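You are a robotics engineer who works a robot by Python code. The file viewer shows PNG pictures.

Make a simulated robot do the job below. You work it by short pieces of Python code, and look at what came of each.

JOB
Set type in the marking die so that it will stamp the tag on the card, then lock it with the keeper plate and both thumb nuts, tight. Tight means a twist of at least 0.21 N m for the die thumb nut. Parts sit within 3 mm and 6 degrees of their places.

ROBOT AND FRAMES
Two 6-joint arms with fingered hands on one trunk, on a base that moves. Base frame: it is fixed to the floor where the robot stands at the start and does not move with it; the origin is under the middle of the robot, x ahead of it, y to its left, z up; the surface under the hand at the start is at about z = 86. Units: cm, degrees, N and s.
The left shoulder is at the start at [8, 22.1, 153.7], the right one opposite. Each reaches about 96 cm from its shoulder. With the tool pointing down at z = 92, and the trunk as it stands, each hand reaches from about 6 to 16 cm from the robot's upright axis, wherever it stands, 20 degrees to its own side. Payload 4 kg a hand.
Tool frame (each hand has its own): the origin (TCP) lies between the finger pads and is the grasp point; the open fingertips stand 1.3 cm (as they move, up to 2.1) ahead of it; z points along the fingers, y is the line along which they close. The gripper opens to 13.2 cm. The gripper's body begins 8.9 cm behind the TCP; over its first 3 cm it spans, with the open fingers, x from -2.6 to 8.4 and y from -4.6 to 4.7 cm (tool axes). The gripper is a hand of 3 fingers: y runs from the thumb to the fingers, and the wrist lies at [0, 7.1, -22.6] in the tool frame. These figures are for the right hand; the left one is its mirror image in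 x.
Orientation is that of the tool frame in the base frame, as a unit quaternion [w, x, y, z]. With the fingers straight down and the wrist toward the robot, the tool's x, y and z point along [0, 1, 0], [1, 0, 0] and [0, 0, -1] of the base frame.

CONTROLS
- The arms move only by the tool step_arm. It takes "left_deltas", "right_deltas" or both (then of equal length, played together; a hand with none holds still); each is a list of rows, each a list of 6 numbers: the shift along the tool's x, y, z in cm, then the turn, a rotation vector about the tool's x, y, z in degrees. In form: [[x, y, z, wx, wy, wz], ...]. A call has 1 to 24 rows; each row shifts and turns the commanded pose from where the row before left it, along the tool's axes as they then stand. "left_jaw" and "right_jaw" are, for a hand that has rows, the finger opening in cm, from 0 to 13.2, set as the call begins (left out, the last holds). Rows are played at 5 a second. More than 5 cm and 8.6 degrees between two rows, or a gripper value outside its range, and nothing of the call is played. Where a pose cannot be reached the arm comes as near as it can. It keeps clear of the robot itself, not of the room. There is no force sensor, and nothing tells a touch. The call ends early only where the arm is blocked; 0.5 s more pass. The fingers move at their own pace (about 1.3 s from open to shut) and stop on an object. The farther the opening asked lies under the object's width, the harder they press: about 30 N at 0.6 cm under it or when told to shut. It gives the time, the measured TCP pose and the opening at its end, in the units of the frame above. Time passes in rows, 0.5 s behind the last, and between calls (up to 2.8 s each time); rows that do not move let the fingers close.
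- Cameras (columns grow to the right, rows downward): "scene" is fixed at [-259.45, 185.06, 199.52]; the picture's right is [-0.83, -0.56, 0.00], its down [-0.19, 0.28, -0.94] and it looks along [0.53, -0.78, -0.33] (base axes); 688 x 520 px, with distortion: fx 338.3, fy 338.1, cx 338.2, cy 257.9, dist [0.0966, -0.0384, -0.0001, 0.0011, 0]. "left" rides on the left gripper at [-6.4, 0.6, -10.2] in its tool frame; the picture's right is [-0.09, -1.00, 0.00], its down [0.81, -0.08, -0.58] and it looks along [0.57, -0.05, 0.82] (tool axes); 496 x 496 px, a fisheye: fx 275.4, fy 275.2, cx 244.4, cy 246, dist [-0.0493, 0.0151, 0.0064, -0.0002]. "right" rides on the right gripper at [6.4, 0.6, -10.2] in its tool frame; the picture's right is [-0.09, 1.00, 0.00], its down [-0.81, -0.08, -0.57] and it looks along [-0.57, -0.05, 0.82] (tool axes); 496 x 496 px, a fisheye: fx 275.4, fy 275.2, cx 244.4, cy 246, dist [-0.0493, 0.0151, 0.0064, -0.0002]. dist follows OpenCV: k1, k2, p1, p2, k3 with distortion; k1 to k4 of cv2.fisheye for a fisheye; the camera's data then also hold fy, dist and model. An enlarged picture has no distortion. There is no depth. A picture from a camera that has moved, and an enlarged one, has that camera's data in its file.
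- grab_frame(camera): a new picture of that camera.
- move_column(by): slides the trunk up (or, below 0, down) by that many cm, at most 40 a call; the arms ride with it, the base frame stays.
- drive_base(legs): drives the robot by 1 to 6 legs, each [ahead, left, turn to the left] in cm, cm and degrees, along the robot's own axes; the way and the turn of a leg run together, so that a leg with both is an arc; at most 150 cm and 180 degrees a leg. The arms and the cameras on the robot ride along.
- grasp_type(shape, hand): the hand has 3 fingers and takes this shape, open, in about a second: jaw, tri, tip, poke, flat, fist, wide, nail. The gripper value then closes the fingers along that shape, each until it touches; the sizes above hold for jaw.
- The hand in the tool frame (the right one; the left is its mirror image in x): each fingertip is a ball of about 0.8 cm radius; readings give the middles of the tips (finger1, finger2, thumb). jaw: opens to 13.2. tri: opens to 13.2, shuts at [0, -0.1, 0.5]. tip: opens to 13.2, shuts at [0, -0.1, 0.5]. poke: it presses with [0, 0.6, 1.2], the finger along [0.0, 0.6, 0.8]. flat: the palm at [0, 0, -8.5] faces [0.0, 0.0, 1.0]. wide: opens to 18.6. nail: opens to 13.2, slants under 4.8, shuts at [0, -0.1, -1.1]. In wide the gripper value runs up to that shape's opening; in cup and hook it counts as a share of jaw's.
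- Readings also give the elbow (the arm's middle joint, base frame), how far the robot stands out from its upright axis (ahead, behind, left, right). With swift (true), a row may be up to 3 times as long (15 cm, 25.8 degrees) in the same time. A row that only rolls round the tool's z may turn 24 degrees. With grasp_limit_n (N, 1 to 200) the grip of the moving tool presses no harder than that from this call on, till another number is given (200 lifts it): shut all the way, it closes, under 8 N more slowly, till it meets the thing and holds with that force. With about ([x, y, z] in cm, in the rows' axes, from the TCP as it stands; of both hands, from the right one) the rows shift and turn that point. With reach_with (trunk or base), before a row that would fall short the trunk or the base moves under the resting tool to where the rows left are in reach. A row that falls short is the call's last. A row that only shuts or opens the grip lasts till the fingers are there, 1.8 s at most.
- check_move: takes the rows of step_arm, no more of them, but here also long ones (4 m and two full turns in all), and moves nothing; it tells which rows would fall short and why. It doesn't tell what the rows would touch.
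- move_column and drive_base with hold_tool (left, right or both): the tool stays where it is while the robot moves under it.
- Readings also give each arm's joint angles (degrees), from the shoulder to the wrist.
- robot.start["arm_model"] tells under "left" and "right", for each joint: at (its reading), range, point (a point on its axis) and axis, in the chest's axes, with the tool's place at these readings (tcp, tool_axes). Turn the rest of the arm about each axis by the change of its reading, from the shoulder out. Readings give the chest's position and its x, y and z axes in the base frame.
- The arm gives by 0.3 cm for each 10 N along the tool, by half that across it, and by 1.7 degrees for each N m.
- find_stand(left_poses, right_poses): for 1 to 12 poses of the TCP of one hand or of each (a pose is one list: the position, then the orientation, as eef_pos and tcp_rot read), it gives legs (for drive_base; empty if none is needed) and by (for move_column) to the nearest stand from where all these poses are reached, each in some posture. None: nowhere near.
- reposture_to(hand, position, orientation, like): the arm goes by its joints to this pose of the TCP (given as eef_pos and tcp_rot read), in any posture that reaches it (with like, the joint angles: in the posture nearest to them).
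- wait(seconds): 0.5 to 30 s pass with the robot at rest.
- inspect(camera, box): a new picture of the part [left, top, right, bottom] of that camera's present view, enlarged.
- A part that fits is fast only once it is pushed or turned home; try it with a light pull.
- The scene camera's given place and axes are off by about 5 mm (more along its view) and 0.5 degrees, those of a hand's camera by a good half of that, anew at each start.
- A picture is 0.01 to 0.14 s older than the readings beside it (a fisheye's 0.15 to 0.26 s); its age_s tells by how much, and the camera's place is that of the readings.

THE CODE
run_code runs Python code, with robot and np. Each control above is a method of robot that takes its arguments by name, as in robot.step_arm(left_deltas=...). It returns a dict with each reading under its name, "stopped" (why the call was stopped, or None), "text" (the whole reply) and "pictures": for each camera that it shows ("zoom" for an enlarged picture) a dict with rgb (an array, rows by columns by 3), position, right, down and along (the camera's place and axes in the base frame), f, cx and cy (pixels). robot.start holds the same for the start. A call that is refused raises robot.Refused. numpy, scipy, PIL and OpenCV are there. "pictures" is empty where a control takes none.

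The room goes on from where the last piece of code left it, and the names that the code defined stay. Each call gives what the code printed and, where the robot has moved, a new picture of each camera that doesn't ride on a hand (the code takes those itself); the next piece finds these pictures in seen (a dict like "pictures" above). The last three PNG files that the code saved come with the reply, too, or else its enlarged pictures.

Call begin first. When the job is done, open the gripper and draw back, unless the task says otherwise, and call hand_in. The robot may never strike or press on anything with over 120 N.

Request:
begin()

```text
The code runs in /workdir/runs/start0.
clock: 0.0
left_eef_pos: [68.9, 44.43, 100.58]
left_tcp_rot: [0.105, 0.685, 0.685, 0.223]
left_finger_gap: 13.17
left_shape: jaw
left_fingertips: [[-1.26, 7.41, 0.51], [1.29, 7.42, 0.47], [0.02, -7.49, 0.35]]
left_joint angles: [17.8, 36.0, 0.0, 57.4, -12.7, -103.1, -16.2]
left_elbow: [31.71, 29.83, 125.69]
right_eef_pos: [56.07, 8.74, 98.7]
right_tcp_rot: [0.0, 0.707, 0.708, -0.001]
right_finger_gap: 13.21
right_shape: jaw
right_fingertips: [[1.21, 7.42, 0.5], [-1.21, 7.37, 0.44], [0.01, -7.52, 0.4]]
right_joint angles: [-29.3, 45.9, 0.0, 35.3, 20.4, -115.8, 32.5]
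right_elbow: [33.84, -7.56, 130.47]
trunk travel left (down, up): [-78.9, 5.1]
robot x, y, heading: [-0.02, -0.22, -0.2]
stands out: [77.0, 29.0, 46.6, 31.6]
chest position: [0.52, 0.25, 153.57]
chest axes: [[1.0, 0.0, -0.0034], [0.0, 1.0, -0.0014], [0.0034, 0.0014, 1.0]]
at 0 s; pictures: scene
```

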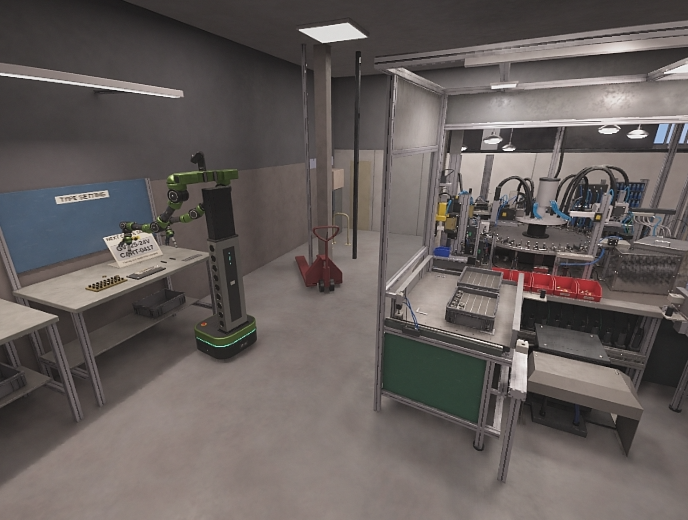

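```python
from PIL import Image
import cv2
def save(p,name):
    Image.fromarray(p['rgb']).save(name)
print(robot.start.keys())
r=robot.inspect(camera='scene',box=[70,210,190,300]); save(r['pictures']['zoom'],'z.png')
l=robot.grab_frame(camera='left'); save(l['pictures']['left'],'l.png')
r=robot.grab_frame(camera='right'); save(r['pictures']['right'],'r.png')
print(r['text']); print({k:v for k,v in r['pictures']['right'].items() if k!='rgb'})
print(robot.start['arm_model'])
```

```text
dict_keys(['stopped', 'text', 'clock', 'left_eef_pos', 'left_tcp_rot', 'left_finger_gap', 'left_shape', 'left_fingertips', 'left_joint angles', 'left_elbow', 'right_eef_pos', 'right_tcp_rot', 'right_finger_gap', 'right_shape', 'right_fingertips', 'right_joint angles', 'right_elbow', 'trunk travel left (down, up)', 'robot x, y, heading', 'stands out', 'chest position', 'chest axes', 'pictures', 'arm_model'])
taken
{'position': array([ 56.76,  15.31, 108.65]), 'right': array([ 0.9956, -0.0933, -0.0026]), 'down': array([-0.0747, -0.8143,  0.5756]), 'along': array([-0.0557, -0.5729, -0.8177]), 'f': 275.4, 'cx': 244.4, 'cy': 246.0, 'fy': 275.2, 'dist': array([-0.0493,  0.0151,  0.0064, -0.0002]), 'model': 'fisheye', 'age_s': 0.232}
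{'left': {'at': [17.77, 36.03, 0.0, 57.42, -12.65, -103.1, -16.23], 'range': [[-107.0, 107.0], [-66.0, 124.0], [0.0, 0.0], [2.0, 147.0], [-164.0, 164.0], [-115.0, 115.0], [-172.0, 172.0]], 'point': [[7.43, 21.85, 10.43], [7.47, 21.87, 0.07], [13.8, 23.9, -9.0], [31.49, 29.57, -27.93], [42.13, 32.98, -31.02], [64.23, 40.06, -29.53], [62.67, 41.13, -36.27]], 'axis': [[-0.0034, -0.0014, 1.0], [0.3052, -0.9523, -0.0003], [0.0, 0.0, 0.0], [0.3052, -0.9523, -0.0003], [-0.9504, -0.3045, -0.0639], [0.3111, -0.9248, -0.2188], [0.2227, -0.1529, 0.9628]], 'slides': [False, False, False, False, False, False, False], 'tcp': [68.22, 44.09, -52.49], 'tool_axes': [[-0.0404, 0.9853, 0.1658], [0.8893, -0.0403, 0.4555], [0.4555, 0.1659, -0.8746]]}, 'right': {'at': [-29.27, 45.92, 0.0, 35.33, 20.39, -115.85, 32.47], 'range': [[-107.0, 107.0], [-66.0, 124.0], [0.0, 0.0], [2.0, 147.0], [-164.0, 164.0], [-115.0, 115.0], [-172.0, 172.0]], 'point': [[7.43, -22.31, 10.37], [7.47, -22.3, 0.01], [14.55, -18.34, -7.79], [33.35, -7.8, -23.24], [42.3, -2.79, -28.62], [62.37, 8.45, -32.07], [57.9, 8.46, -37.46]], 'axis': [[0.0034, 0.0014, -1.0], [0.4889, -0.8723, 0.0005], [0.0, 0.0, 0.0], [0.4889, -0.8723, 0.0005], [0.8627, 0.4834, -0.1484], [0.4133, -0.8431, -0.3441], [-0.6384, 0.0012, -0.7697]], 'slides': [False, False, False, False, False, False, False], 'tcp': [55.43, 8.49, -54.67], 'tool_axes': [[-0.0001, 1.0, 0.0016], [1.0, 0.0001, 0.0057], [0.0057, 0.0016, -1.0]]}}
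at 0 s; pictures: z.png, l.png, r.png
```

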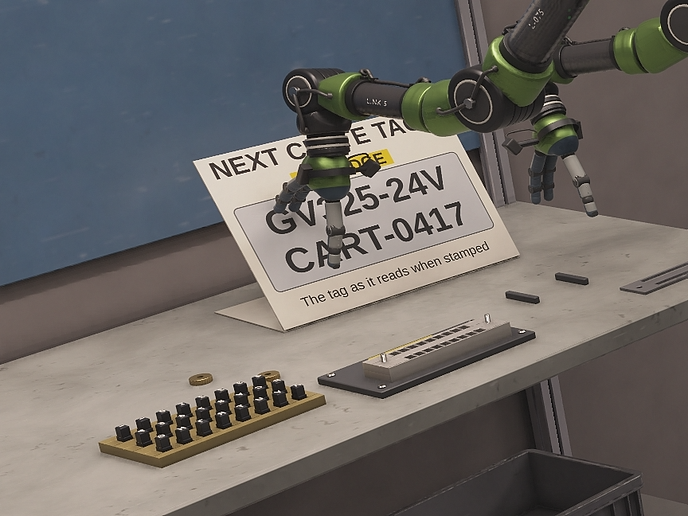

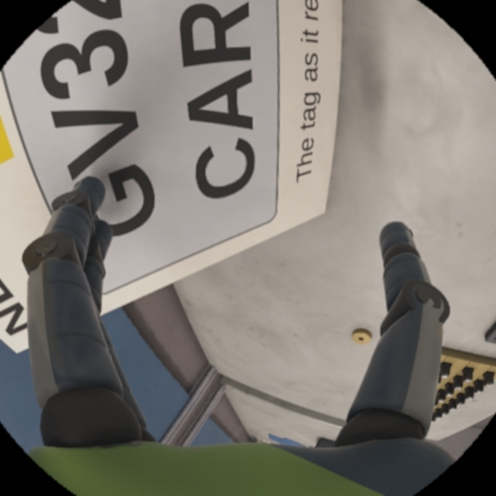

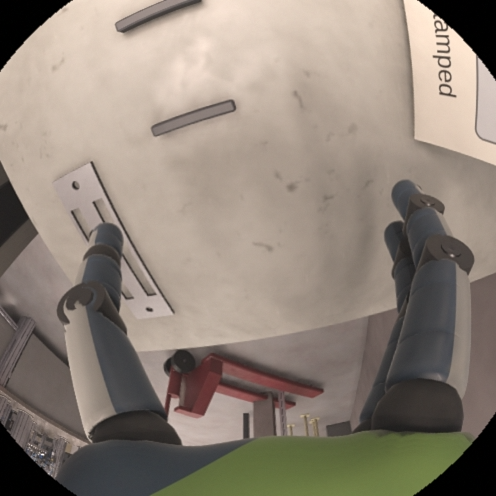

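```python
r=robot.inspect(camera='scene',box=[100,230,170,275]); save(r['pictures']['zoom'],'z1.png')
r=robot.inspect(camera='scene',box=[80,255,170,300]); save(r['pictures']['zoom'],'z2.png')
r=robot.inspect(camera='scene',box=[120,245,215,290]); save(r['pictures']['zoom'],'z3.png')
print({k:v for k,v in r['pictures']['zoom'].items() if k!='rgb'})
```

```text
{'position': array([-259.45,  185.06,  199.52]), 'right': array([-0.8308, -0.5566,  0.    ]), 'down': array([-0.1851,  0.2762, -0.9431]), 'along': array([ 0.525 , -0.7835, -0.3325]), 'f': 2584.4, 'cx': 1618.4, 'cy': 185.4, 'age_s': 0.109}
at 0 s; pictures: z1.png, z2.png, z3.png
```

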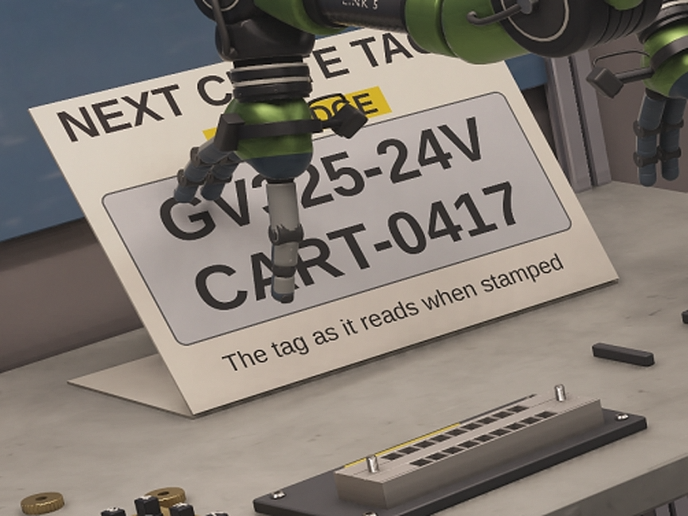

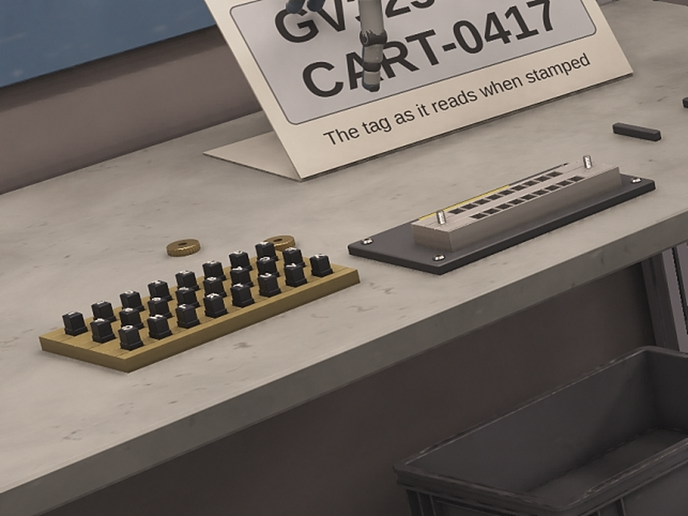

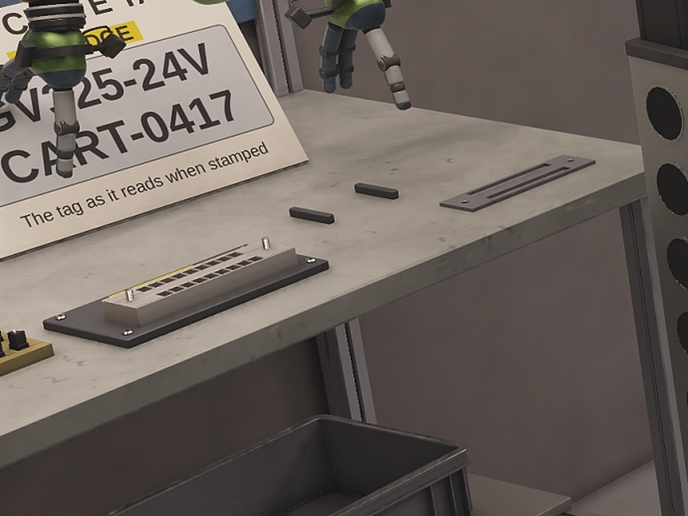

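```python
from scipy.spatial.transform import Rotation as Rot
import time
def q2R(q): return Rot.from_quat([q[1],q[2],q[3],q[0]]).as_matrix()
def R2q(R):
    q=Rot.from_matrix(R).as_quat(); return [q[3],q[0],q[1],q[2]]
def camR(p): return np.array([p['right'],p['down'],p['along']]).T
def ray(p,uv):
    uv=np.array(uv,float).reshape(-1,1,2)
    K=np.array([[p['f'],0,p['cx']],[0,p.get('fy',p['f']),p['cy']],[0,0,1.]])
    if p.get('model')=='fisheye': n=cv2.fisheye.undistortPoints(uv,K,np.array(p['dist'],float))
    elif 'dist' in p and p['dist'] is not None: n=cv2.undistortPoints(uv,K,np.array(p['dist'],float))
    else: n=(uv-[p['cx'],p['cy']])/p['f']
    n=n.reshape(-1,2); d=np.c_[n,np.ones(len(n))]@camR(p).T
    return d/np.linalg.norm(d,axis=1)[:,None]
def onz(p,uv,z):
    d=ray(p,uv); o=np.array(p['position'],float)
    return o+d*((z-o[2])/d[:,2])[:,None]
def proj(p,P):
    P=np.array(P,float).reshape(-1,3); c=(P-p['position'])@camR(p)
    if p.get('model')=='fisheye':
        r=np.hypot(c[:,0],c[:,1]); th=np.arctan2(r,c[:,2]); k=p['dist']
        td=th*(1+k[0]*th**2+k[1]*th**4+k[2]*th**6+k[3]*th**8)
        s=td/np.maximum(r,1e-9)
        return np.c_[p['cx']+p['f']*c[:,0]*s,p['cy']+p['fy']*c[:,1]*s]
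    return np.c_[p['cx']+p['f']*c[:,0]/c[:,2],p['cy']+p.get('fy',p['f'])*c[:,1]/c[:,2]]
np.set_printoptions(precision=2,suppress=True,linewidth=150)
z2=robot.inspect(camera='scene',box=[80,255,170,300])['pictures']['zoom']
print(onz(z2,[[40,348],[130,372],[358,281],[350,256],[440,275],[654,189],[183,250],[280,245],[637,135],[302,181],[633,76],[0,510],[688,218]],86))
z3=r['pictures']['zoom']
print(onz(z3,[[442,205],[470,212],[595,163],[563,155],[311,218],[376,194]],86))
pr=robot.grab_frame(camera='right')['pictures']['right']
print(onz(pr,[[54,181],[92,162],[174,313],[134,319],[153,130],[234,106]],86))
```

```text
[[ 42.12  87.57  86.  ]
 [ 28.73  85.26  86.  ]
 [ 33.42  61.68  86.  ]
 [ 41.06  58.71  86.  ]
 [ 27.96  56.11  86.  ]
 [ 32.86  29.66  86.  ]
 [ 57.55  67.76  86.  ]
 [ 50.44  61.32  86.  ]
 [ 51.26  20.75  86.  ]
 [ 68.4   50.46  86.  ]
 [ 72.23   8.84  86.  ]
 [  7.26 104.73  86.  ]
 [ 21.45  32.57  86.  ]]
[[ 41.94   8.57  86.  ]
 [ 36.54   8.14  86.  ]
 [ 40.02 -12.87  86.  ]
 [ 46.58 -12.54  86.  ]
 [ 51.37  20.76  86.  ]
 [ 52.99  10.87  86.  ]]
[[ 36.     9.63  86.  ]
 [ 41.68  10.51  86.  ]
 [ 45.19 -10.26  86.  ]
 [ 38.75 -11.54  86.  ]
 [ 48.61  12.16  86.  ]
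 [ 55.67  13.17  86.  ]]
at 0 s; pictures: 008_zoom.png
```

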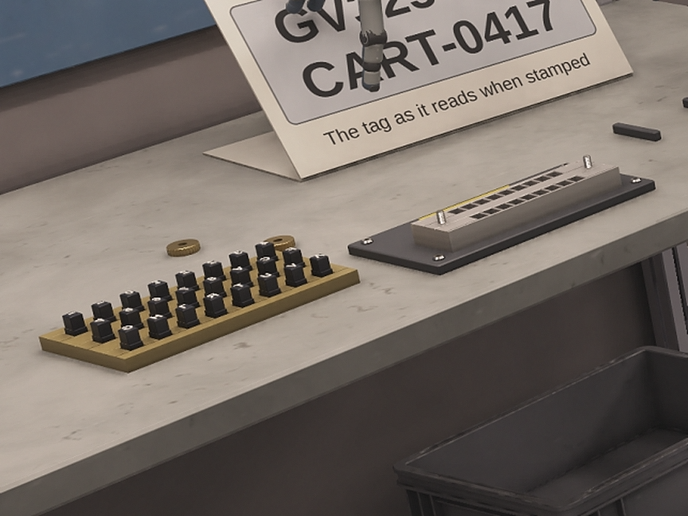

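```python
AM=robot.start['arm_model']
IDX=[0,1,3,4,5,6]
def rotm(a,t):
    a=np.array(a,float); a=a/np.linalg.norm(a); x,y,z=a; c=np.cos(t); s=np.sin(t); C=1-c
    return np.array([[c+x*x*C,x*y*C-z*s,x*z*C+y*s],[y*x*C+z*s,c+y*y*C,y*z*C-x*s],[z*x*C-y*s,z*y*C+x*s,c+z*z*C]])
def fk(h,q,full=False):
    m=AM[h]; R=np.eye(3); t=np.zeros(3); ax=[];pts=[]
    for i in IDX:
        a=np.array(m['axis'][i]); a=a/np.linalg.norm(a); p=np.array(m['point'][i])
        ax.append(R@a); pts.append(R@p+t)
        Ri=rotm(a,np.radians(q[i]-m['at'][i])); t=t+R@(p-Ri@p); R=R@Ri
    P=R@np.array(m['tcp'])+t; T=R@np.array(m['tool_axes']).T
    if full: return P,T,np.array(ax),np.array(pts)
    return P,T
S=dict(robot.start)
def chest(): return np.array(S['chest position']),np.array(S['chest axes']).T
for h in ['left','right']:
    P,T=fk(h,S[h+'_joint angles']); c,C=chest(); print(c+C@P,S[h+'_eef_pos']); print(C@T,'\n',q2R(S[h+'_tcp_rot']))
def ik(h,P,T,q0,ch=None,it=60,clip=True):
    c,C=ch if ch is not None else chest()
    P=C.T@(np.array(P)-c); T=C.T@T; q=np.array(q0,float); rg=np.array(AM[h]['range'])
    for k in range(it):
        p,t,ax,pts=fk(h,q,True)
        e=np.r_[P-p,20*Rot.from_matrix(T@t.T).as_rotvec()]
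        if np.linalg.norm(e)<0.01: break
        J=np.r_[np.cross(ax,p-pts).T,20*ax.T]
        dq=np.linalg.solve(J.T@J+0.5*np.eye(6),J.T@e); n=np.abs(dq).max()
        if n>0.3: dq*=0.3/n
        q[IDX]+=np.degrees(dq)
        if clip: q=np.clip(q,rg[:,0],rg[:,1])
    return q,np.linalg.norm(e)
def Rdown(yaw):  # yaw of tool y from base x
    return rotm([0,0,1],np.radians(yaw))@np.array([[0,1,0],[1,0,0],[0,0,-1.]]).T
c,C=chest()
for dz in [0,-10,-20,-30]:
  print('dz',dz)
  for P in [(36,43,90),(37,73,90),(45,22,90),(55,22,90)]:
    out=[]
    for yaw in range(-180,180,30):
        q,e=ik('left',P,Rdown(yaw),S['left_joint angles'],(c+[0,0,dz],C))
        out.append('%d:%s'%(yaw,'ok(%d)'%q[5] if e<0.1 else '-'))
    print(P,' '.join(out))
```

```text
[ 68.51  44.31 100.74] [68.9, 44.43, 100.58]
[[-0.04  0.89  0.45]
 [ 0.99 -0.04  0.17]
 [ 0.17  0.45 -0.88]] 
 [[-0.04  0.89  0.45]
 [ 0.99 -0.04  0.16]
 [ 0.16  0.45 -0.88]]
[55.73  8.68 98.66] [56.07, 8.74, 98.7]
[[ 0.  1.  0.]
 [ 1. -0. -0.]
 [-0.  0. -1.]] 
 [[-0.  1. -0.]
 [ 1.  0. -0.]
 [-0. -0. -1.]]
dz 0
(36, 43, 90) -180:ok(-63) -150:- -120:ok(-55) -90:ok(-73) -60:ok(-93) -30:ok(-110) 0:- 30:- 60:- 90:- 120:ok(-101) 150:ok(-82)
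(37, 73, 90) -180:ok(-65) -150:- -120:- -90:ok(-50) -60:ok(-65) -30:ok(-76) 0:- 30:- 60:- 90:- 120:- 150:ok(-76)
(45, 22, 90) -180:- -150:ok(-59) -120:ok(-78) -90:ok(-97) -60:ok(-113) -30:- 0:- 30:- 60:ok(-113) 90:ok(-97) 120:ok(-78) 150:ok(-59)
(55, 22, 90) -180:- -150:ok(-58) -120:ok(-75) -90:ok(-92) -60:ok(-107) -30:- 0:- 30:- 60:ok(-107) 90:ok(-92) 120:ok(-74) 150:ok(-57)
dz -10
(36, 43, 90) -180:ok(-77) -150:- -120:ok(-71) -90:ok(-87) -60:ok(-106) -30:- 0:- 30:- 60:- 90:- 120:ok(-114) 150:ok(-95)
(37, 73, 90) -180:ok(-80) -150:- -120:- -90:ok(-66) -60:ok(-80) -30:ok(-95) 0:ok(-108) 30:ok(-111) 60:- 90:ok(-111) 120:ok(-108) 150:ok(-96)
(45, 22, 90) -180:- -150:ok(-74) -120:ok(-91) -90:ok(-110) -60:- -30:- 0:- 30:- 60:- 90:ok(-109) 120:ok(-91) 150:ok(-74)
(55, 22, 90) -180:- -150:ok(-73) -120:ok(-88) -90:ok(-105) -60:- -30:- 0:- 30:- 60:- 90:ok(-105) 120:ok(-88) 150:ok(-73)
dz -20
(36, 43, 90) -180:ok(-94) -150:- -120:ok(-88) -90:ok(-102) -60:- -30:- 0:- 30:- 60:- 90:- 120:- 150:ok(-109)
(37, 73, 90) -180:ok(-93) -150:- -120:- -90:ok(-80) -60:ok(-92) -30:ok(-107) 0:- 30:- 60:- 90:- 120:- 150:ok(-108)
(45, 22, 90) -180:- -150:ok(-91) -120:ok(-105) -90:- -60:- -30:- 0:- 30:- 60:- 90:- 120:ok(-105) 150:ok(-91)
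(55, 22, 90) -180:- -150:ok(-88) -120:ok(-101) -90:- -60:- -30:- 0:- 30:- 60:- 90:- 120:ok(-100) 150:ok(-88)
dz -30
(36, 43, 90) -180:ok(-111) -150:- -120:ok(-108) -90:- -60:- -30:- 0:- 30:- 60:- 90:- 120:- 150:-
(37, 73, 90) -180:ok(-103) -150:- -120:- -90:ok(-93) -60:ok(-103) -30:- 0:- 30:- 60:- 90:- 120:- 150:-
(45, 22, 90) -180:- -150:ok(-109) -120:- -90:- -60:- -30:- 0:- 30:- 60:- 90:- 120:- 150:ok(-109)
(55, 22, 90) -180:- -150:ok(-103) -120:ok(-113) -90:- -60:- -30:- 0:- 30:- 60:- 90:- 120:ok(-113) 150:ok(-103)
at 0 s; pictures: none, as the robot has not moved
```

```python
def upd(r):
    for k,v in r.items():
        if k not in('pictures','text'): S[k]=v
    if r.get('stopped'): print('STOPPED:',r['stopped'])
    return r
def pose(h): return np.array(S[h+'_eef_pos'],float),q2R(S[h+'_tcp_rot'])
CMD={h:pose(h) for h in ['left','right']}
def mkrows(P0,R0,wps,ds=4.0,da=8.0):
    rows=[];poses=[]
    for P1,R1 in wps:
        P1=np.array(P1,float)
        rv=Rot.from_matrix(R0.T@R1).as_rotvec()
        n=max(1,int(np.ceil(max(np.linalg.norm(P1-P0)/ds,np.degrees(np.linalg.norm(rv))/da)-1e-6)))
        Rp=R0;Pp=P0
        for i in range(1,n+1):
            Pn=P0+(P1-P0)*i/n; Rn=R0@Rot.from_rotvec(rv*i/n).as_matrix()
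            rows.append([float(x) for x in np.r_[Rp.T@(Pn-Pp),np.degrees(rv/n)]]); poses.append((Pn,Rn))
            Rp=Rn;Pp=Pn
        P0=P1;R0=R1
    return rows,poses
def sim(h,poses,q=None):
    q=S[h+'_joint angles'] if q is None else q; worst=0; mx=0
    for P,R in poses:
        q2,e=ik(h,P,R,q); worst=max(worst,e); mx=max(mx,np.abs(q2-q).max()); q=q2
    return q,worst,mx
def err(h,P,R):
    p,r=pose(h); return p-P,np.degrees(Rot.from_matrix(r@R.T).as_rotvec())
P0,R0=pose('left')
wps=[((58,45,106),R0),((42,45,104),Rdown(-90))]
rows,poses=mkrows(P0,R0,wps)
print(len(rows),sim('left',poses))
print(robot.check_move(left_deltas=rows)['text'])
r=upd(robot.step_arm(left_deltas=rows)); print(r['text']); print(err('left',*poses[-1]))
pl=robot.grab_frame(camera='left')['pictures']['left']; save(pl,'l.png')
```

```text
16 (array([  24.95,    1.37,    0.  ,  112.5 ,  -35.73,  -93.57, -123.82]), np.float64(2.8206671572632946), np.float64(9.47718618213058))
left hand would fall short: row 3, 4 (row 3: joint 5 at its end (1 is at the shoulder); short by 1.0 cm and 0.0 degrees; another posture of the arm reaches the last pose; with reach_with the robot looks for a place from which the rows are in reach)
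left fingertips at the last pose, as now bent (base frame): [[40.7, 37.4, 103.6], [43.1, 37.4, 103.6], [41.9, 52.3, 103.7]]
clock: 1.4
left_eef_pos: [61.6, 44.96, 104.11]
left_tcp_rot: [0.104, 0.685, 0.685, 0.223]
left_finger_gap: 13.17
left_shape: jaw
left_fingertips: [[-1.26, 7.41, 0.51], [1.29, 7.42, 0.47], [0.02, -7.49, 0.35]]
left_joint angles: [20.8, 24.3, 0.0, 82.7, -14.2, -115.6, -22.7]
left_elbow: [25.8, 28.65, 121.13]
left hand out of reach, approached as far as the arm can: row 3 (row 3: joint 5 at its end (1 is at the shoulder); short by 1.1 cm and 0.0 degrees)
right_eef_pos: [56.08, 8.83, 98.55]
right_tcp_rot: [-0.001, 0.707, 0.708, -0.001]
right_finger_gap: 13.21
right_shape: jaw
right_fingertips: [[1.21, 7.42, 0.5], [-1.21, 7.37, 0.44], [0.01, -7.52, 0.4]]
right_joint angles: [-29.3, 46.3, 0.0, 34.7, 20.3, -115.6, 32.4]
right_elbow: [34.03, -7.71, 130.09]
left joints allow a turn about the tool's z of: [150.0, 0.0]
trunk travel left (down, up): [-78.9, 5.1]
robot x, y, heading: [-0.02, -0.22, -0.2]
stands out: [69.9, 29.0, 47.4, 31.6]
chest position: [0.55, 0.25, 153.56]
chest axes: [[1.0, 0.0, -0.0036], [0.0, 1.0, -0.0015], [0.0036, 0.0015, 1.0]]
(array([19.6 , -0.04,  0.11]), array([-13.36, -28.64,  87.97]))
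at 1 s; pictures: scene, l.png
```

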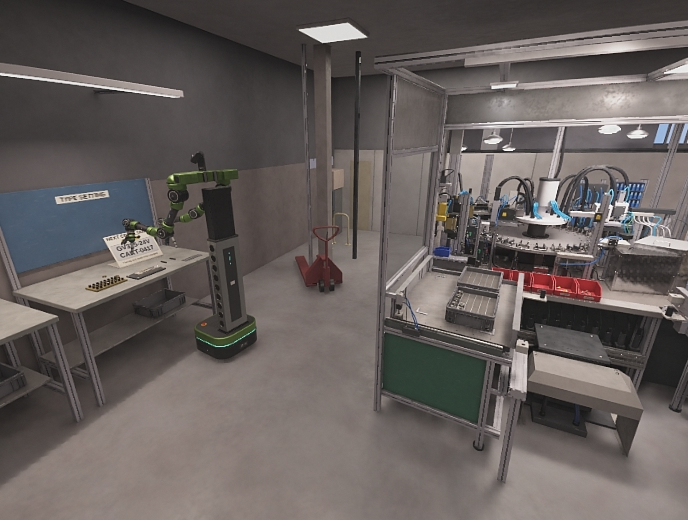

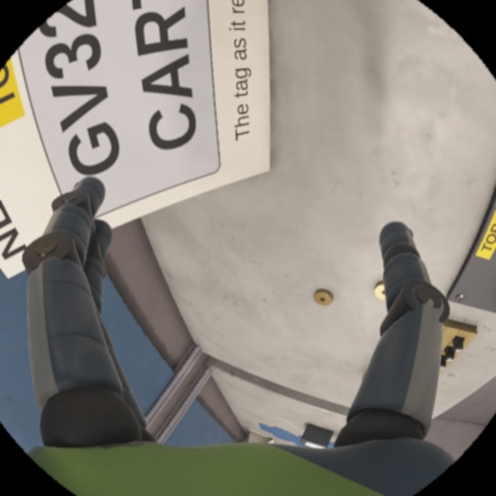

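```python
r=upd(robot.move_column(by=4.8)); print(S['chest position'],S['trunk travel left (down, up)'])
CMD={h:pose(h) for h in ['left','right']}
def move(h,wps,jaw=None,ds=4.0,da=8.0,force=False,base='meas',hold=0,**kw):
    P0,R0=pose(h) if base=='meas' else CMD[h]
    rows,poses=mkrows(P0,R0,wps,ds,da)
    q,w,mx=sim(h,poses)
    if (w>0.3 or mx>30) and not force: raise RuntimeError('sim fails %s %s %s'%(q,w,mx))
    rows+= [[0]*6]*hold
    for i in range(0,len(rows),24):
        a={h+'_deltas':rows[i:i+24]}; a.update(kw)
        if jaw is not None: a[h+'_jaw']=jaw
        r=upd(robot.step_arm(**a))
        if r.get('stopped') or 'out of reach' in r['text'] or 'blocked' in r['text']:
            print(r['text']); CMD[h]=pose(h); raise RuntimeError('move short')
    CMD[h]=poses[-1]
    return r
P0,R0=pose('left')
move('left',[((60,45,106),rotm([0,0,1],np.radians(-50))@R0),((42,45,104),Rdown(-90))])
print(err('left',*CMD['left']),S['left_joint angles'])
def grab(h,name=None):
    p=robot.grab_frame(camera=h)['pictures'][h]
    if name: save(p,name)
    return p
pl=grab('left','l.png')
```

```text
[0.54, 0.3, 158.44] [-83.7, 0.3]
(array([ 0.03, -0.13, -0.01]), array([-0.11,  0.34,  0.11])) [25.0, -0.6, 0.0, 106.8, -35.7, -87.6, -119.3]
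at 7 s; pictures: scene, l.png
```

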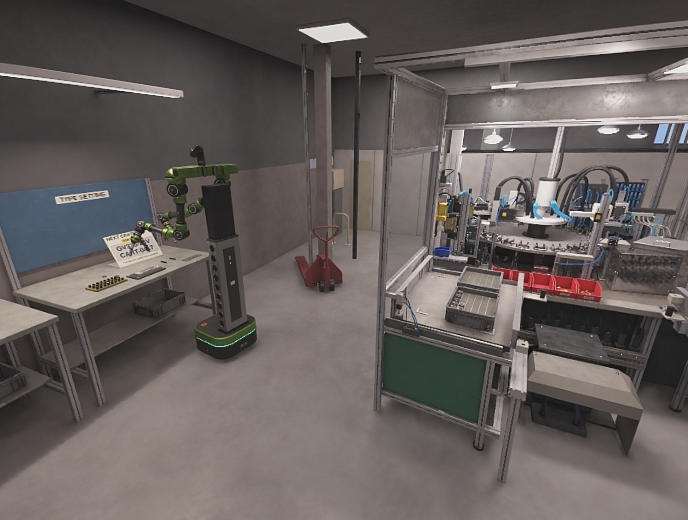

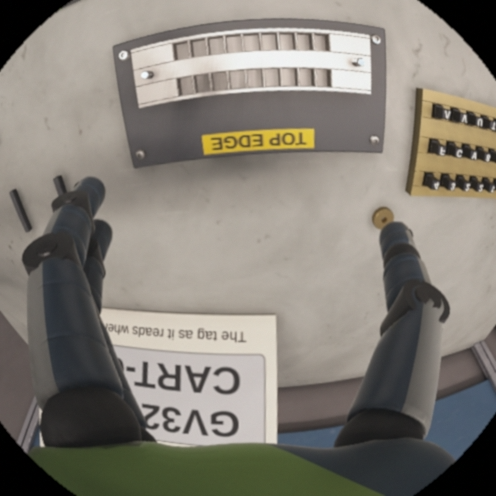

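```python
def zoom(h,box,name=None):
    p=robot.inspect(camera=h,box=[int(round(b)) for b in box])['pictures']['zoom']
    if name: save(p,name)
    return p
a=zoom('left',[110,0,390,180],'z1.png')
print({k:v for k,v in a.items() if k!='rgb'},a['rgb'].shape)
b=zoom('left',[130,15,255,120],'z2.png')
print({k:v for k,v in b.items() if k!='rgb'},b['rgb'].shape)
c_=zoom('scene',[100,225,170,275],'z3.png')
```

```text
{'position': array([ 35.53,  44.49, 114.11]), 'right': array([-0.1,  1. , -0. ]), 'down': array([0.82, 0.08, 0.57]), 'along': array([ 0.57,  0.05, -0.82]), 'f': 282.6, 'cx': 234.4, 'cy': 503.5, 'age_s': 0.219} (496, 496, 3)
{'position': array([ 35.53,  44.49, 114.11]), 'right': array([-0.1,  1. , -0. ]), 'down': array([0.82, 0.08, 0.57]), 'along': array([ 0.57,  0.05, -0.82]), 'f': 627.3, 'cx': 431.1, 'cy': 808.5, 'age_s': 0.219} (496, 496, 3)
at 7 s; pictures: z1.png, z2.png, z3.png
```

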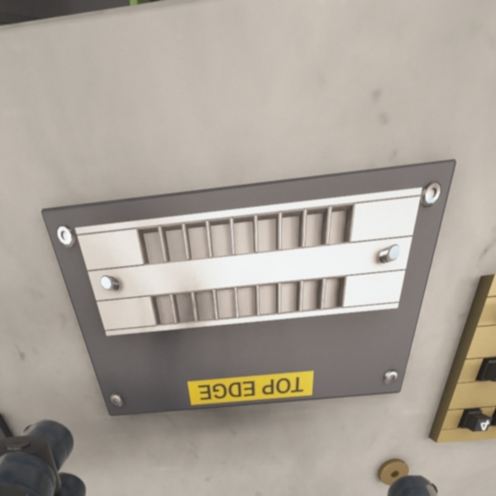

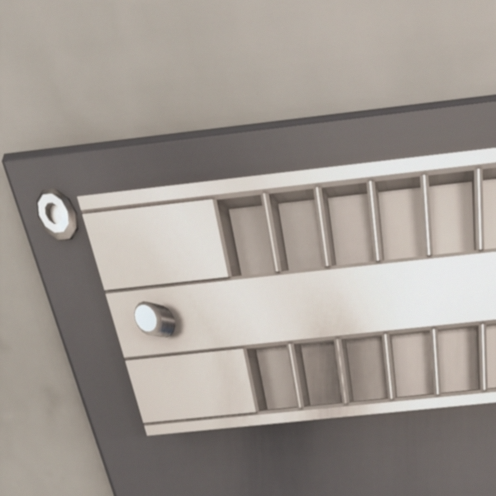

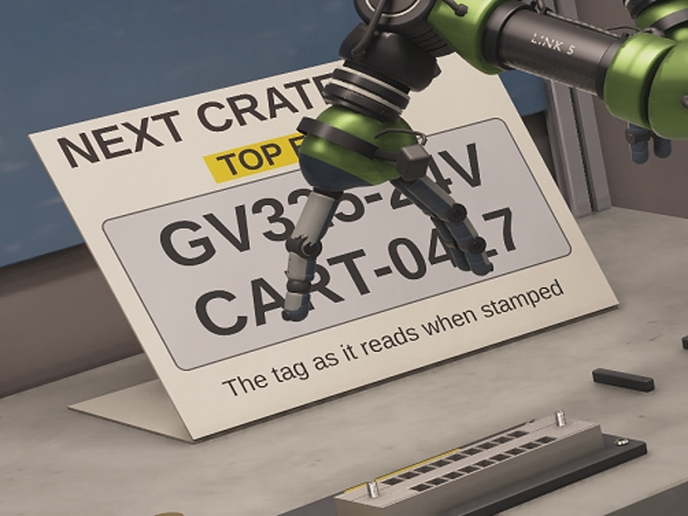

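```python
def ortho(p,cx,cy,z,w,h,res=0.025,yaw=0,name=None):
    # picture up = +x (turned by yaw), right = -y
    W=int(w/res);H=int(h/res)
    u,v=np.meshgrid(np.arange(W),np.arange(H))
    a=-(v-H/2)*res; b=-(u-W/2)*res; c,s=np.cos(np.radians(yaw)),np.sin(np.radians(yaw))
    P=np.stack([cx+c*a-s*b,cy+s*a+c*b,np.full(u.shape,z,float)],-1).reshape(-1,3)
    uv=proj(p,P).reshape(H,W,2).astype(np.float32)
    im=cv2.remap(p['rgb'],uv[...,0],uv[...,1],cv2.INTER_CUBIC)
    if name: Image.fromarray(im).save(name)
    return im
def zoomat(h,P,half,name=None,pic=None):
    # enlarged picture around base point P, covering +-half cm
    p=pic if pic is not None else grab(h)
    P=np.array(P,float); pts=[P+[dx,dy,0] for dx in(-half,half) for dy in (-half,half)]
    uv=proj(p,pts); c=proj(p,P)[0]; s=max(np.ptp(uv[:,0]),np.ptp(uv[:,1]))/2; s=max(s,20)
    c=np.clip(c,s,496-s)
    return zoom(h,[c[0]-s,c[1]-s,c[0]+s,c[1]+s],name)
VA={'die1':a,'die1b':b,'die1f':pl}
move('left',[((34,73,104),Rdown(-90))])
pl=grab('left','l.png')
z=zoom('left',[120,60,370,260],'z1.png')
```

```text
at 9 s; pictures: scene, l.png, z1.png
```

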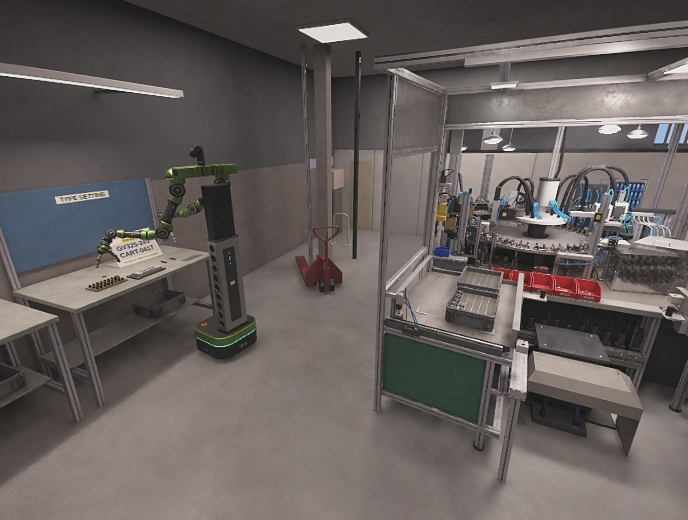

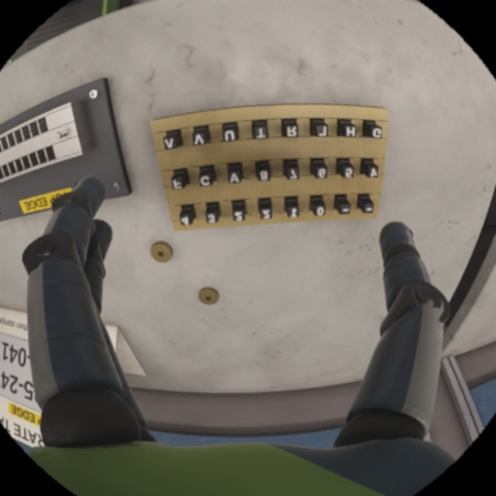

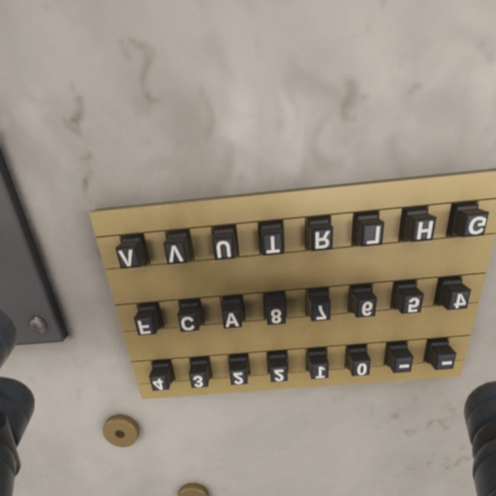

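```python
VA['case1f']=pl; VA['case1']=z
z1=zoom('left',[150,100,280,230]); z2=zoom('left',[265,100,395,230])
VA['case1a']=z1; VA['case1b']=z2
print(onz(z,[[90,212],[141,398],[463,375]],87.3))
print(onz(z,[[126,257],[476,226],[158,382],[435,361]],89))
i1=ortho(z1,39,67,89,15,14,0.02); i2=ortho(z2,37,78,89,15,14,0.02)
Image.fromarray(np.hstack([i2,i1])).save('o.png')
save(z1,'z1.png');save(z2,'z2.png')
```

```text
[[32.03 63.32 87.3 ]
 [44.97 65.54 87.3 ]
 [40.76 89.9  87.3 ]]
[[34.   65.7  89.  ]
 [30.55 85.72 89.  ]
 [42.4  67.27 89.  ]
 [39.04 86.43 89.  ]]
at 9 s; pictures: o.png, z1.png, z2.png
```

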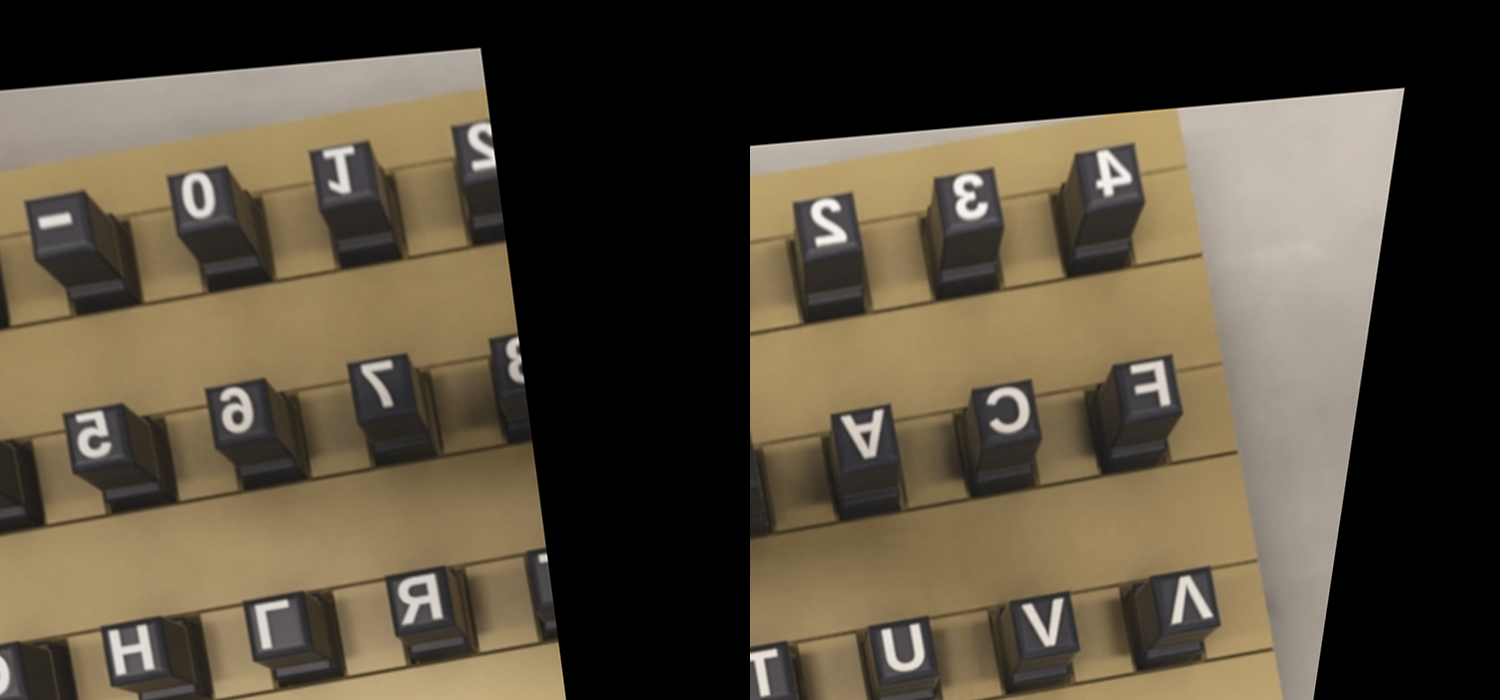

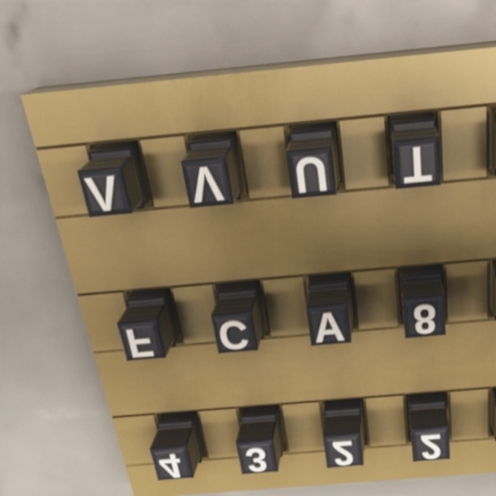

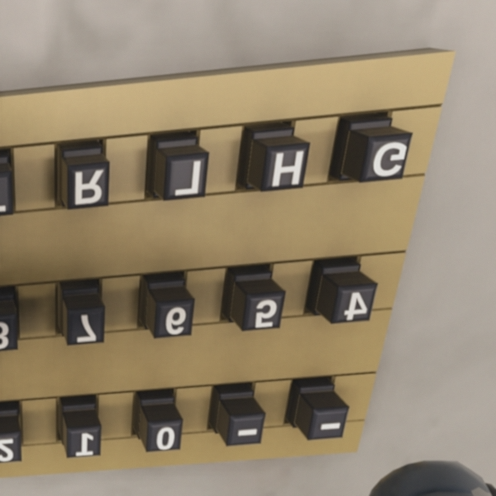

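```python
c,C=chest()
t0=time.time()
for dz in [0,-8,-16]:
  for rad in [20,28,36,44,52,60,68]:
    s=''
    P=np.array([8+rad,22.1,90.0]); ch=(c+[0,0,dz],C)
    q0,e=ik('left',P,Rdown(-90),[-10,20,0,70,-40,-90,-90],ch,it=100)
    res={}
    for sg in(-1,1):
        q=q0.copy()
        for yaw in range(-90,-90+sg*300,sg*10):
            q2,e=ik('left',P,Rdown(yaw),q,ch,it=30,clip=False)
            rg=np.array(AM['left']['range']); bad=[i for i in IDX if q2[i]<rg[i,0] or q2[i]>rg[i,1]]
            res[yaw]='x' if e>0.1 else (str(bad[0]) if bad else '.')
            if e<0.1: q=q2
    print(dz,rad,''.join(res[y]+('|' if (y+10)%90==0 else '') for y in range(-180,190,10)))
print(time.time()-t0)
```

```text
0 20 6........|.....5555|55555....|.........|6
0 28 6........|.....5555|55555....|.........|6
0 36 6........|......555|5555.....|.........|6
0 44 6........|.........|.........|.........|6
0 52 6........|...xxxxxx|xxxxxxx33|333333333|3
0 60 x3333.xxx|xxxxxxxxx|xxxxxxxxx|xxxx.3333|x
0 68 xxxxxxxxx|xxxxxxxxx|xxxxxxxxx|xxxxxxxxx|x
-8 20 6........|..5555555|55555555.|.........|6
-8 28 6........|..5555555|5555555..|.........|6
-8 36 6........|...555555|5555555..|.........|6
-8 44 6........|....55555|555555...|.........|6
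-8 52 6........|......555|5555.....|.........|6
-8 60 6........|.xxxxxxxx|xxxxxxxxx|666666666|6
-8 68 3..xxxxxx|xxxxxxxxx|xxxxxxxxx|xxxxxxx66|3
-16 20 6........|.55555555|555555555|.........|6
-16 28 6........|.55555555|555555555|.........|6
-16 36 6........|.55555555|555555555|.........|6
-16 44 6........|..5555555|55555555.|.........|6
-16 52 6........|...555555|5555555..|.........|6
-16 60 6........|......xxx|xxxx.3333|333333333|3
-16 68 3333333xx|xxxxxxxxx|xxxxxxxxx|xxx333333|3
8.088969469070435
at 9 s; pictures: none, as the robot has not moved
```

```python
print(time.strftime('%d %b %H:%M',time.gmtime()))
def settle(t=0.5): return upd(robot.wait(seconds=t))
def shot(h,targets,half):
    settle(); f=grab(h); P,R=pose(h); out=[]
    for T in targets:
        z=zoomat(h,T,half,pic=f); z['P']=P; z['R']=R; out.append(z)
    f['P']=P; f['R']=R
    return f,out
tg=[(39,69,89),(38,76,89),(36.5,83,89)]
CAL=[]
f,o=shot('left',tg,6); CAL.append((f,o))
for P,yaw in [((41,72,99),-90),((40,70,100),-130),((37,72,99),-165)]:
    move('left',[(P,Rdown(yaw))]); f,o=shot('left',tg,6); CAL.append((f,o)); print(S['left_joint angles'],err('left',*CMD['left']))
Image.fromarray(np.vstack([np.hstack([z['rgb'] for z in o]) for f,o in CAL[1:]])).save('o.png')
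```

```text
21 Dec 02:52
[52.5, 25.3, 0.0, 64.1, -27.2, -58.6, -134.3] (array([ 0.07, -0.08,  0.14]), array([ 0.  , -0.11,  0.23]))
Traceback (most recent call last):
  File "code11", line 14, in <module>
    move('left',[(P,Rdown(yaw))]); f,o=shot('left',tg,6); CAL.append((f,o)); print(S['left_joint angles'],err('left',*CMD['left']))
    ~~~~^^^^^^^^^^^^^^^^^^^^^^^^^
  File "code6", line 8, in move
    if (w>0.3 or mx>30) and not force: raise RuntimeError('sim fails %s %s %s'%(q,w,mx))
                                       ^^^^^^^^^^^^^^^^^^^^^^^^^^^^^^^^^^^^^^^^^^^^^^^^^
RuntimeError: sim fails [  57.05   20.39    0.     72.99    5.54  -53.71 -172.  ] 6.412576785957843 9.50519989622984
at 11 s; pictures: scene, 035_zoom.png, 036_zoom.png, 037_zoom.png
```

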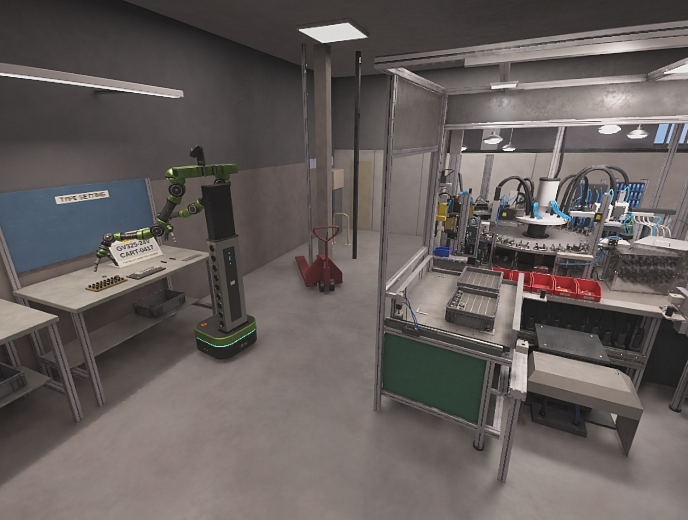

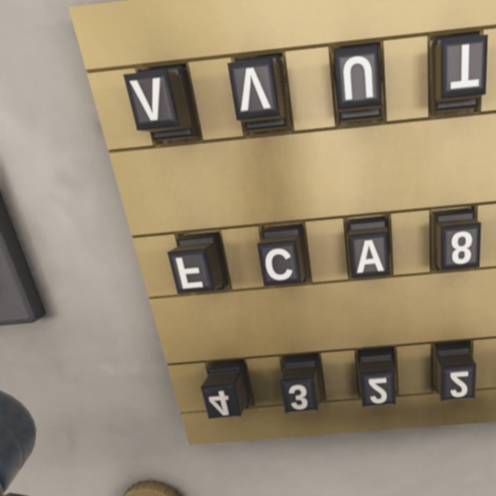

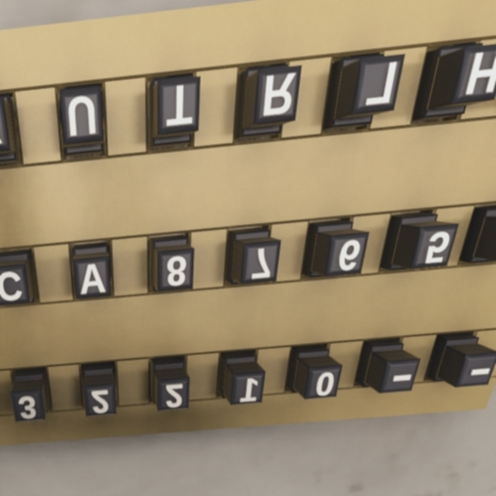

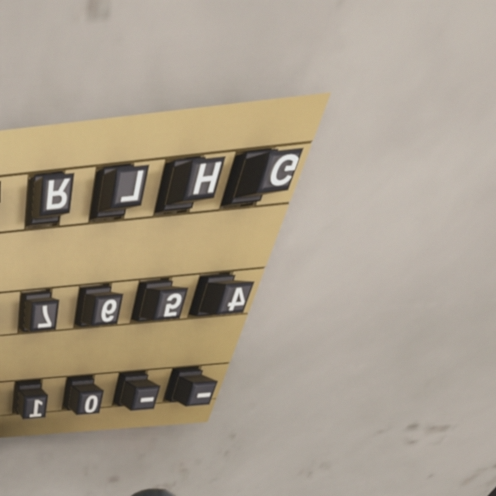

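```python
def Rt(yaw,tx=0,ty=0): return Rdown(yaw)@rotm([1,0,0],np.radians(tx))@rotm([0,1,0],np.radians(ty))
for P,R in [((36,74,98),Rt(-60)),((36,72,99),Rt(-25)),((34,70,100),Rt(5,0,0)),((31,72,101),Rt(-50,0,25))]:
    try:
        move('left',[(P,R)]); f,o=shot('left',tg,6); CAL.append((f,o)); print(S['left_joint angles'],err('left',*CMD['left']))
    except RuntimeError as e: print(e)
Image.fromarray(np.vstack([np.hstack([z['rgb'] for z in o]) for f,o in CAL[2:]])).save('o.png')
```

```text
[55.6, 28.8, 0.0, 56.9, -38.0, -70.2, -107.3] (array([0.12, 0.14, 0.16]), array([ 0.25, -0.05,  0.02]))
[54.1, 34.3, 0.0, 48.9, -39.1, -91.7, -77.4] (array([-0.15, -0.11,  0.01]), array([-0.22,  0.13, -0.07]))
[55.9, 35.6, 0.0, 48.2, -31.8, -108.5, -54.5] (array([ 0.03,  0.2 , -0.08]), array([-0.01,  0.16, -0.06]))
[62.5, 7.3, 0.0, 88.6, -32.3, -61.5, -96.2] (array([-0.08,  0.09, -0.1 ]), array([ 0.4 , -0.06, -0.02]))
at 19 s; pictures: scene, o.png
```

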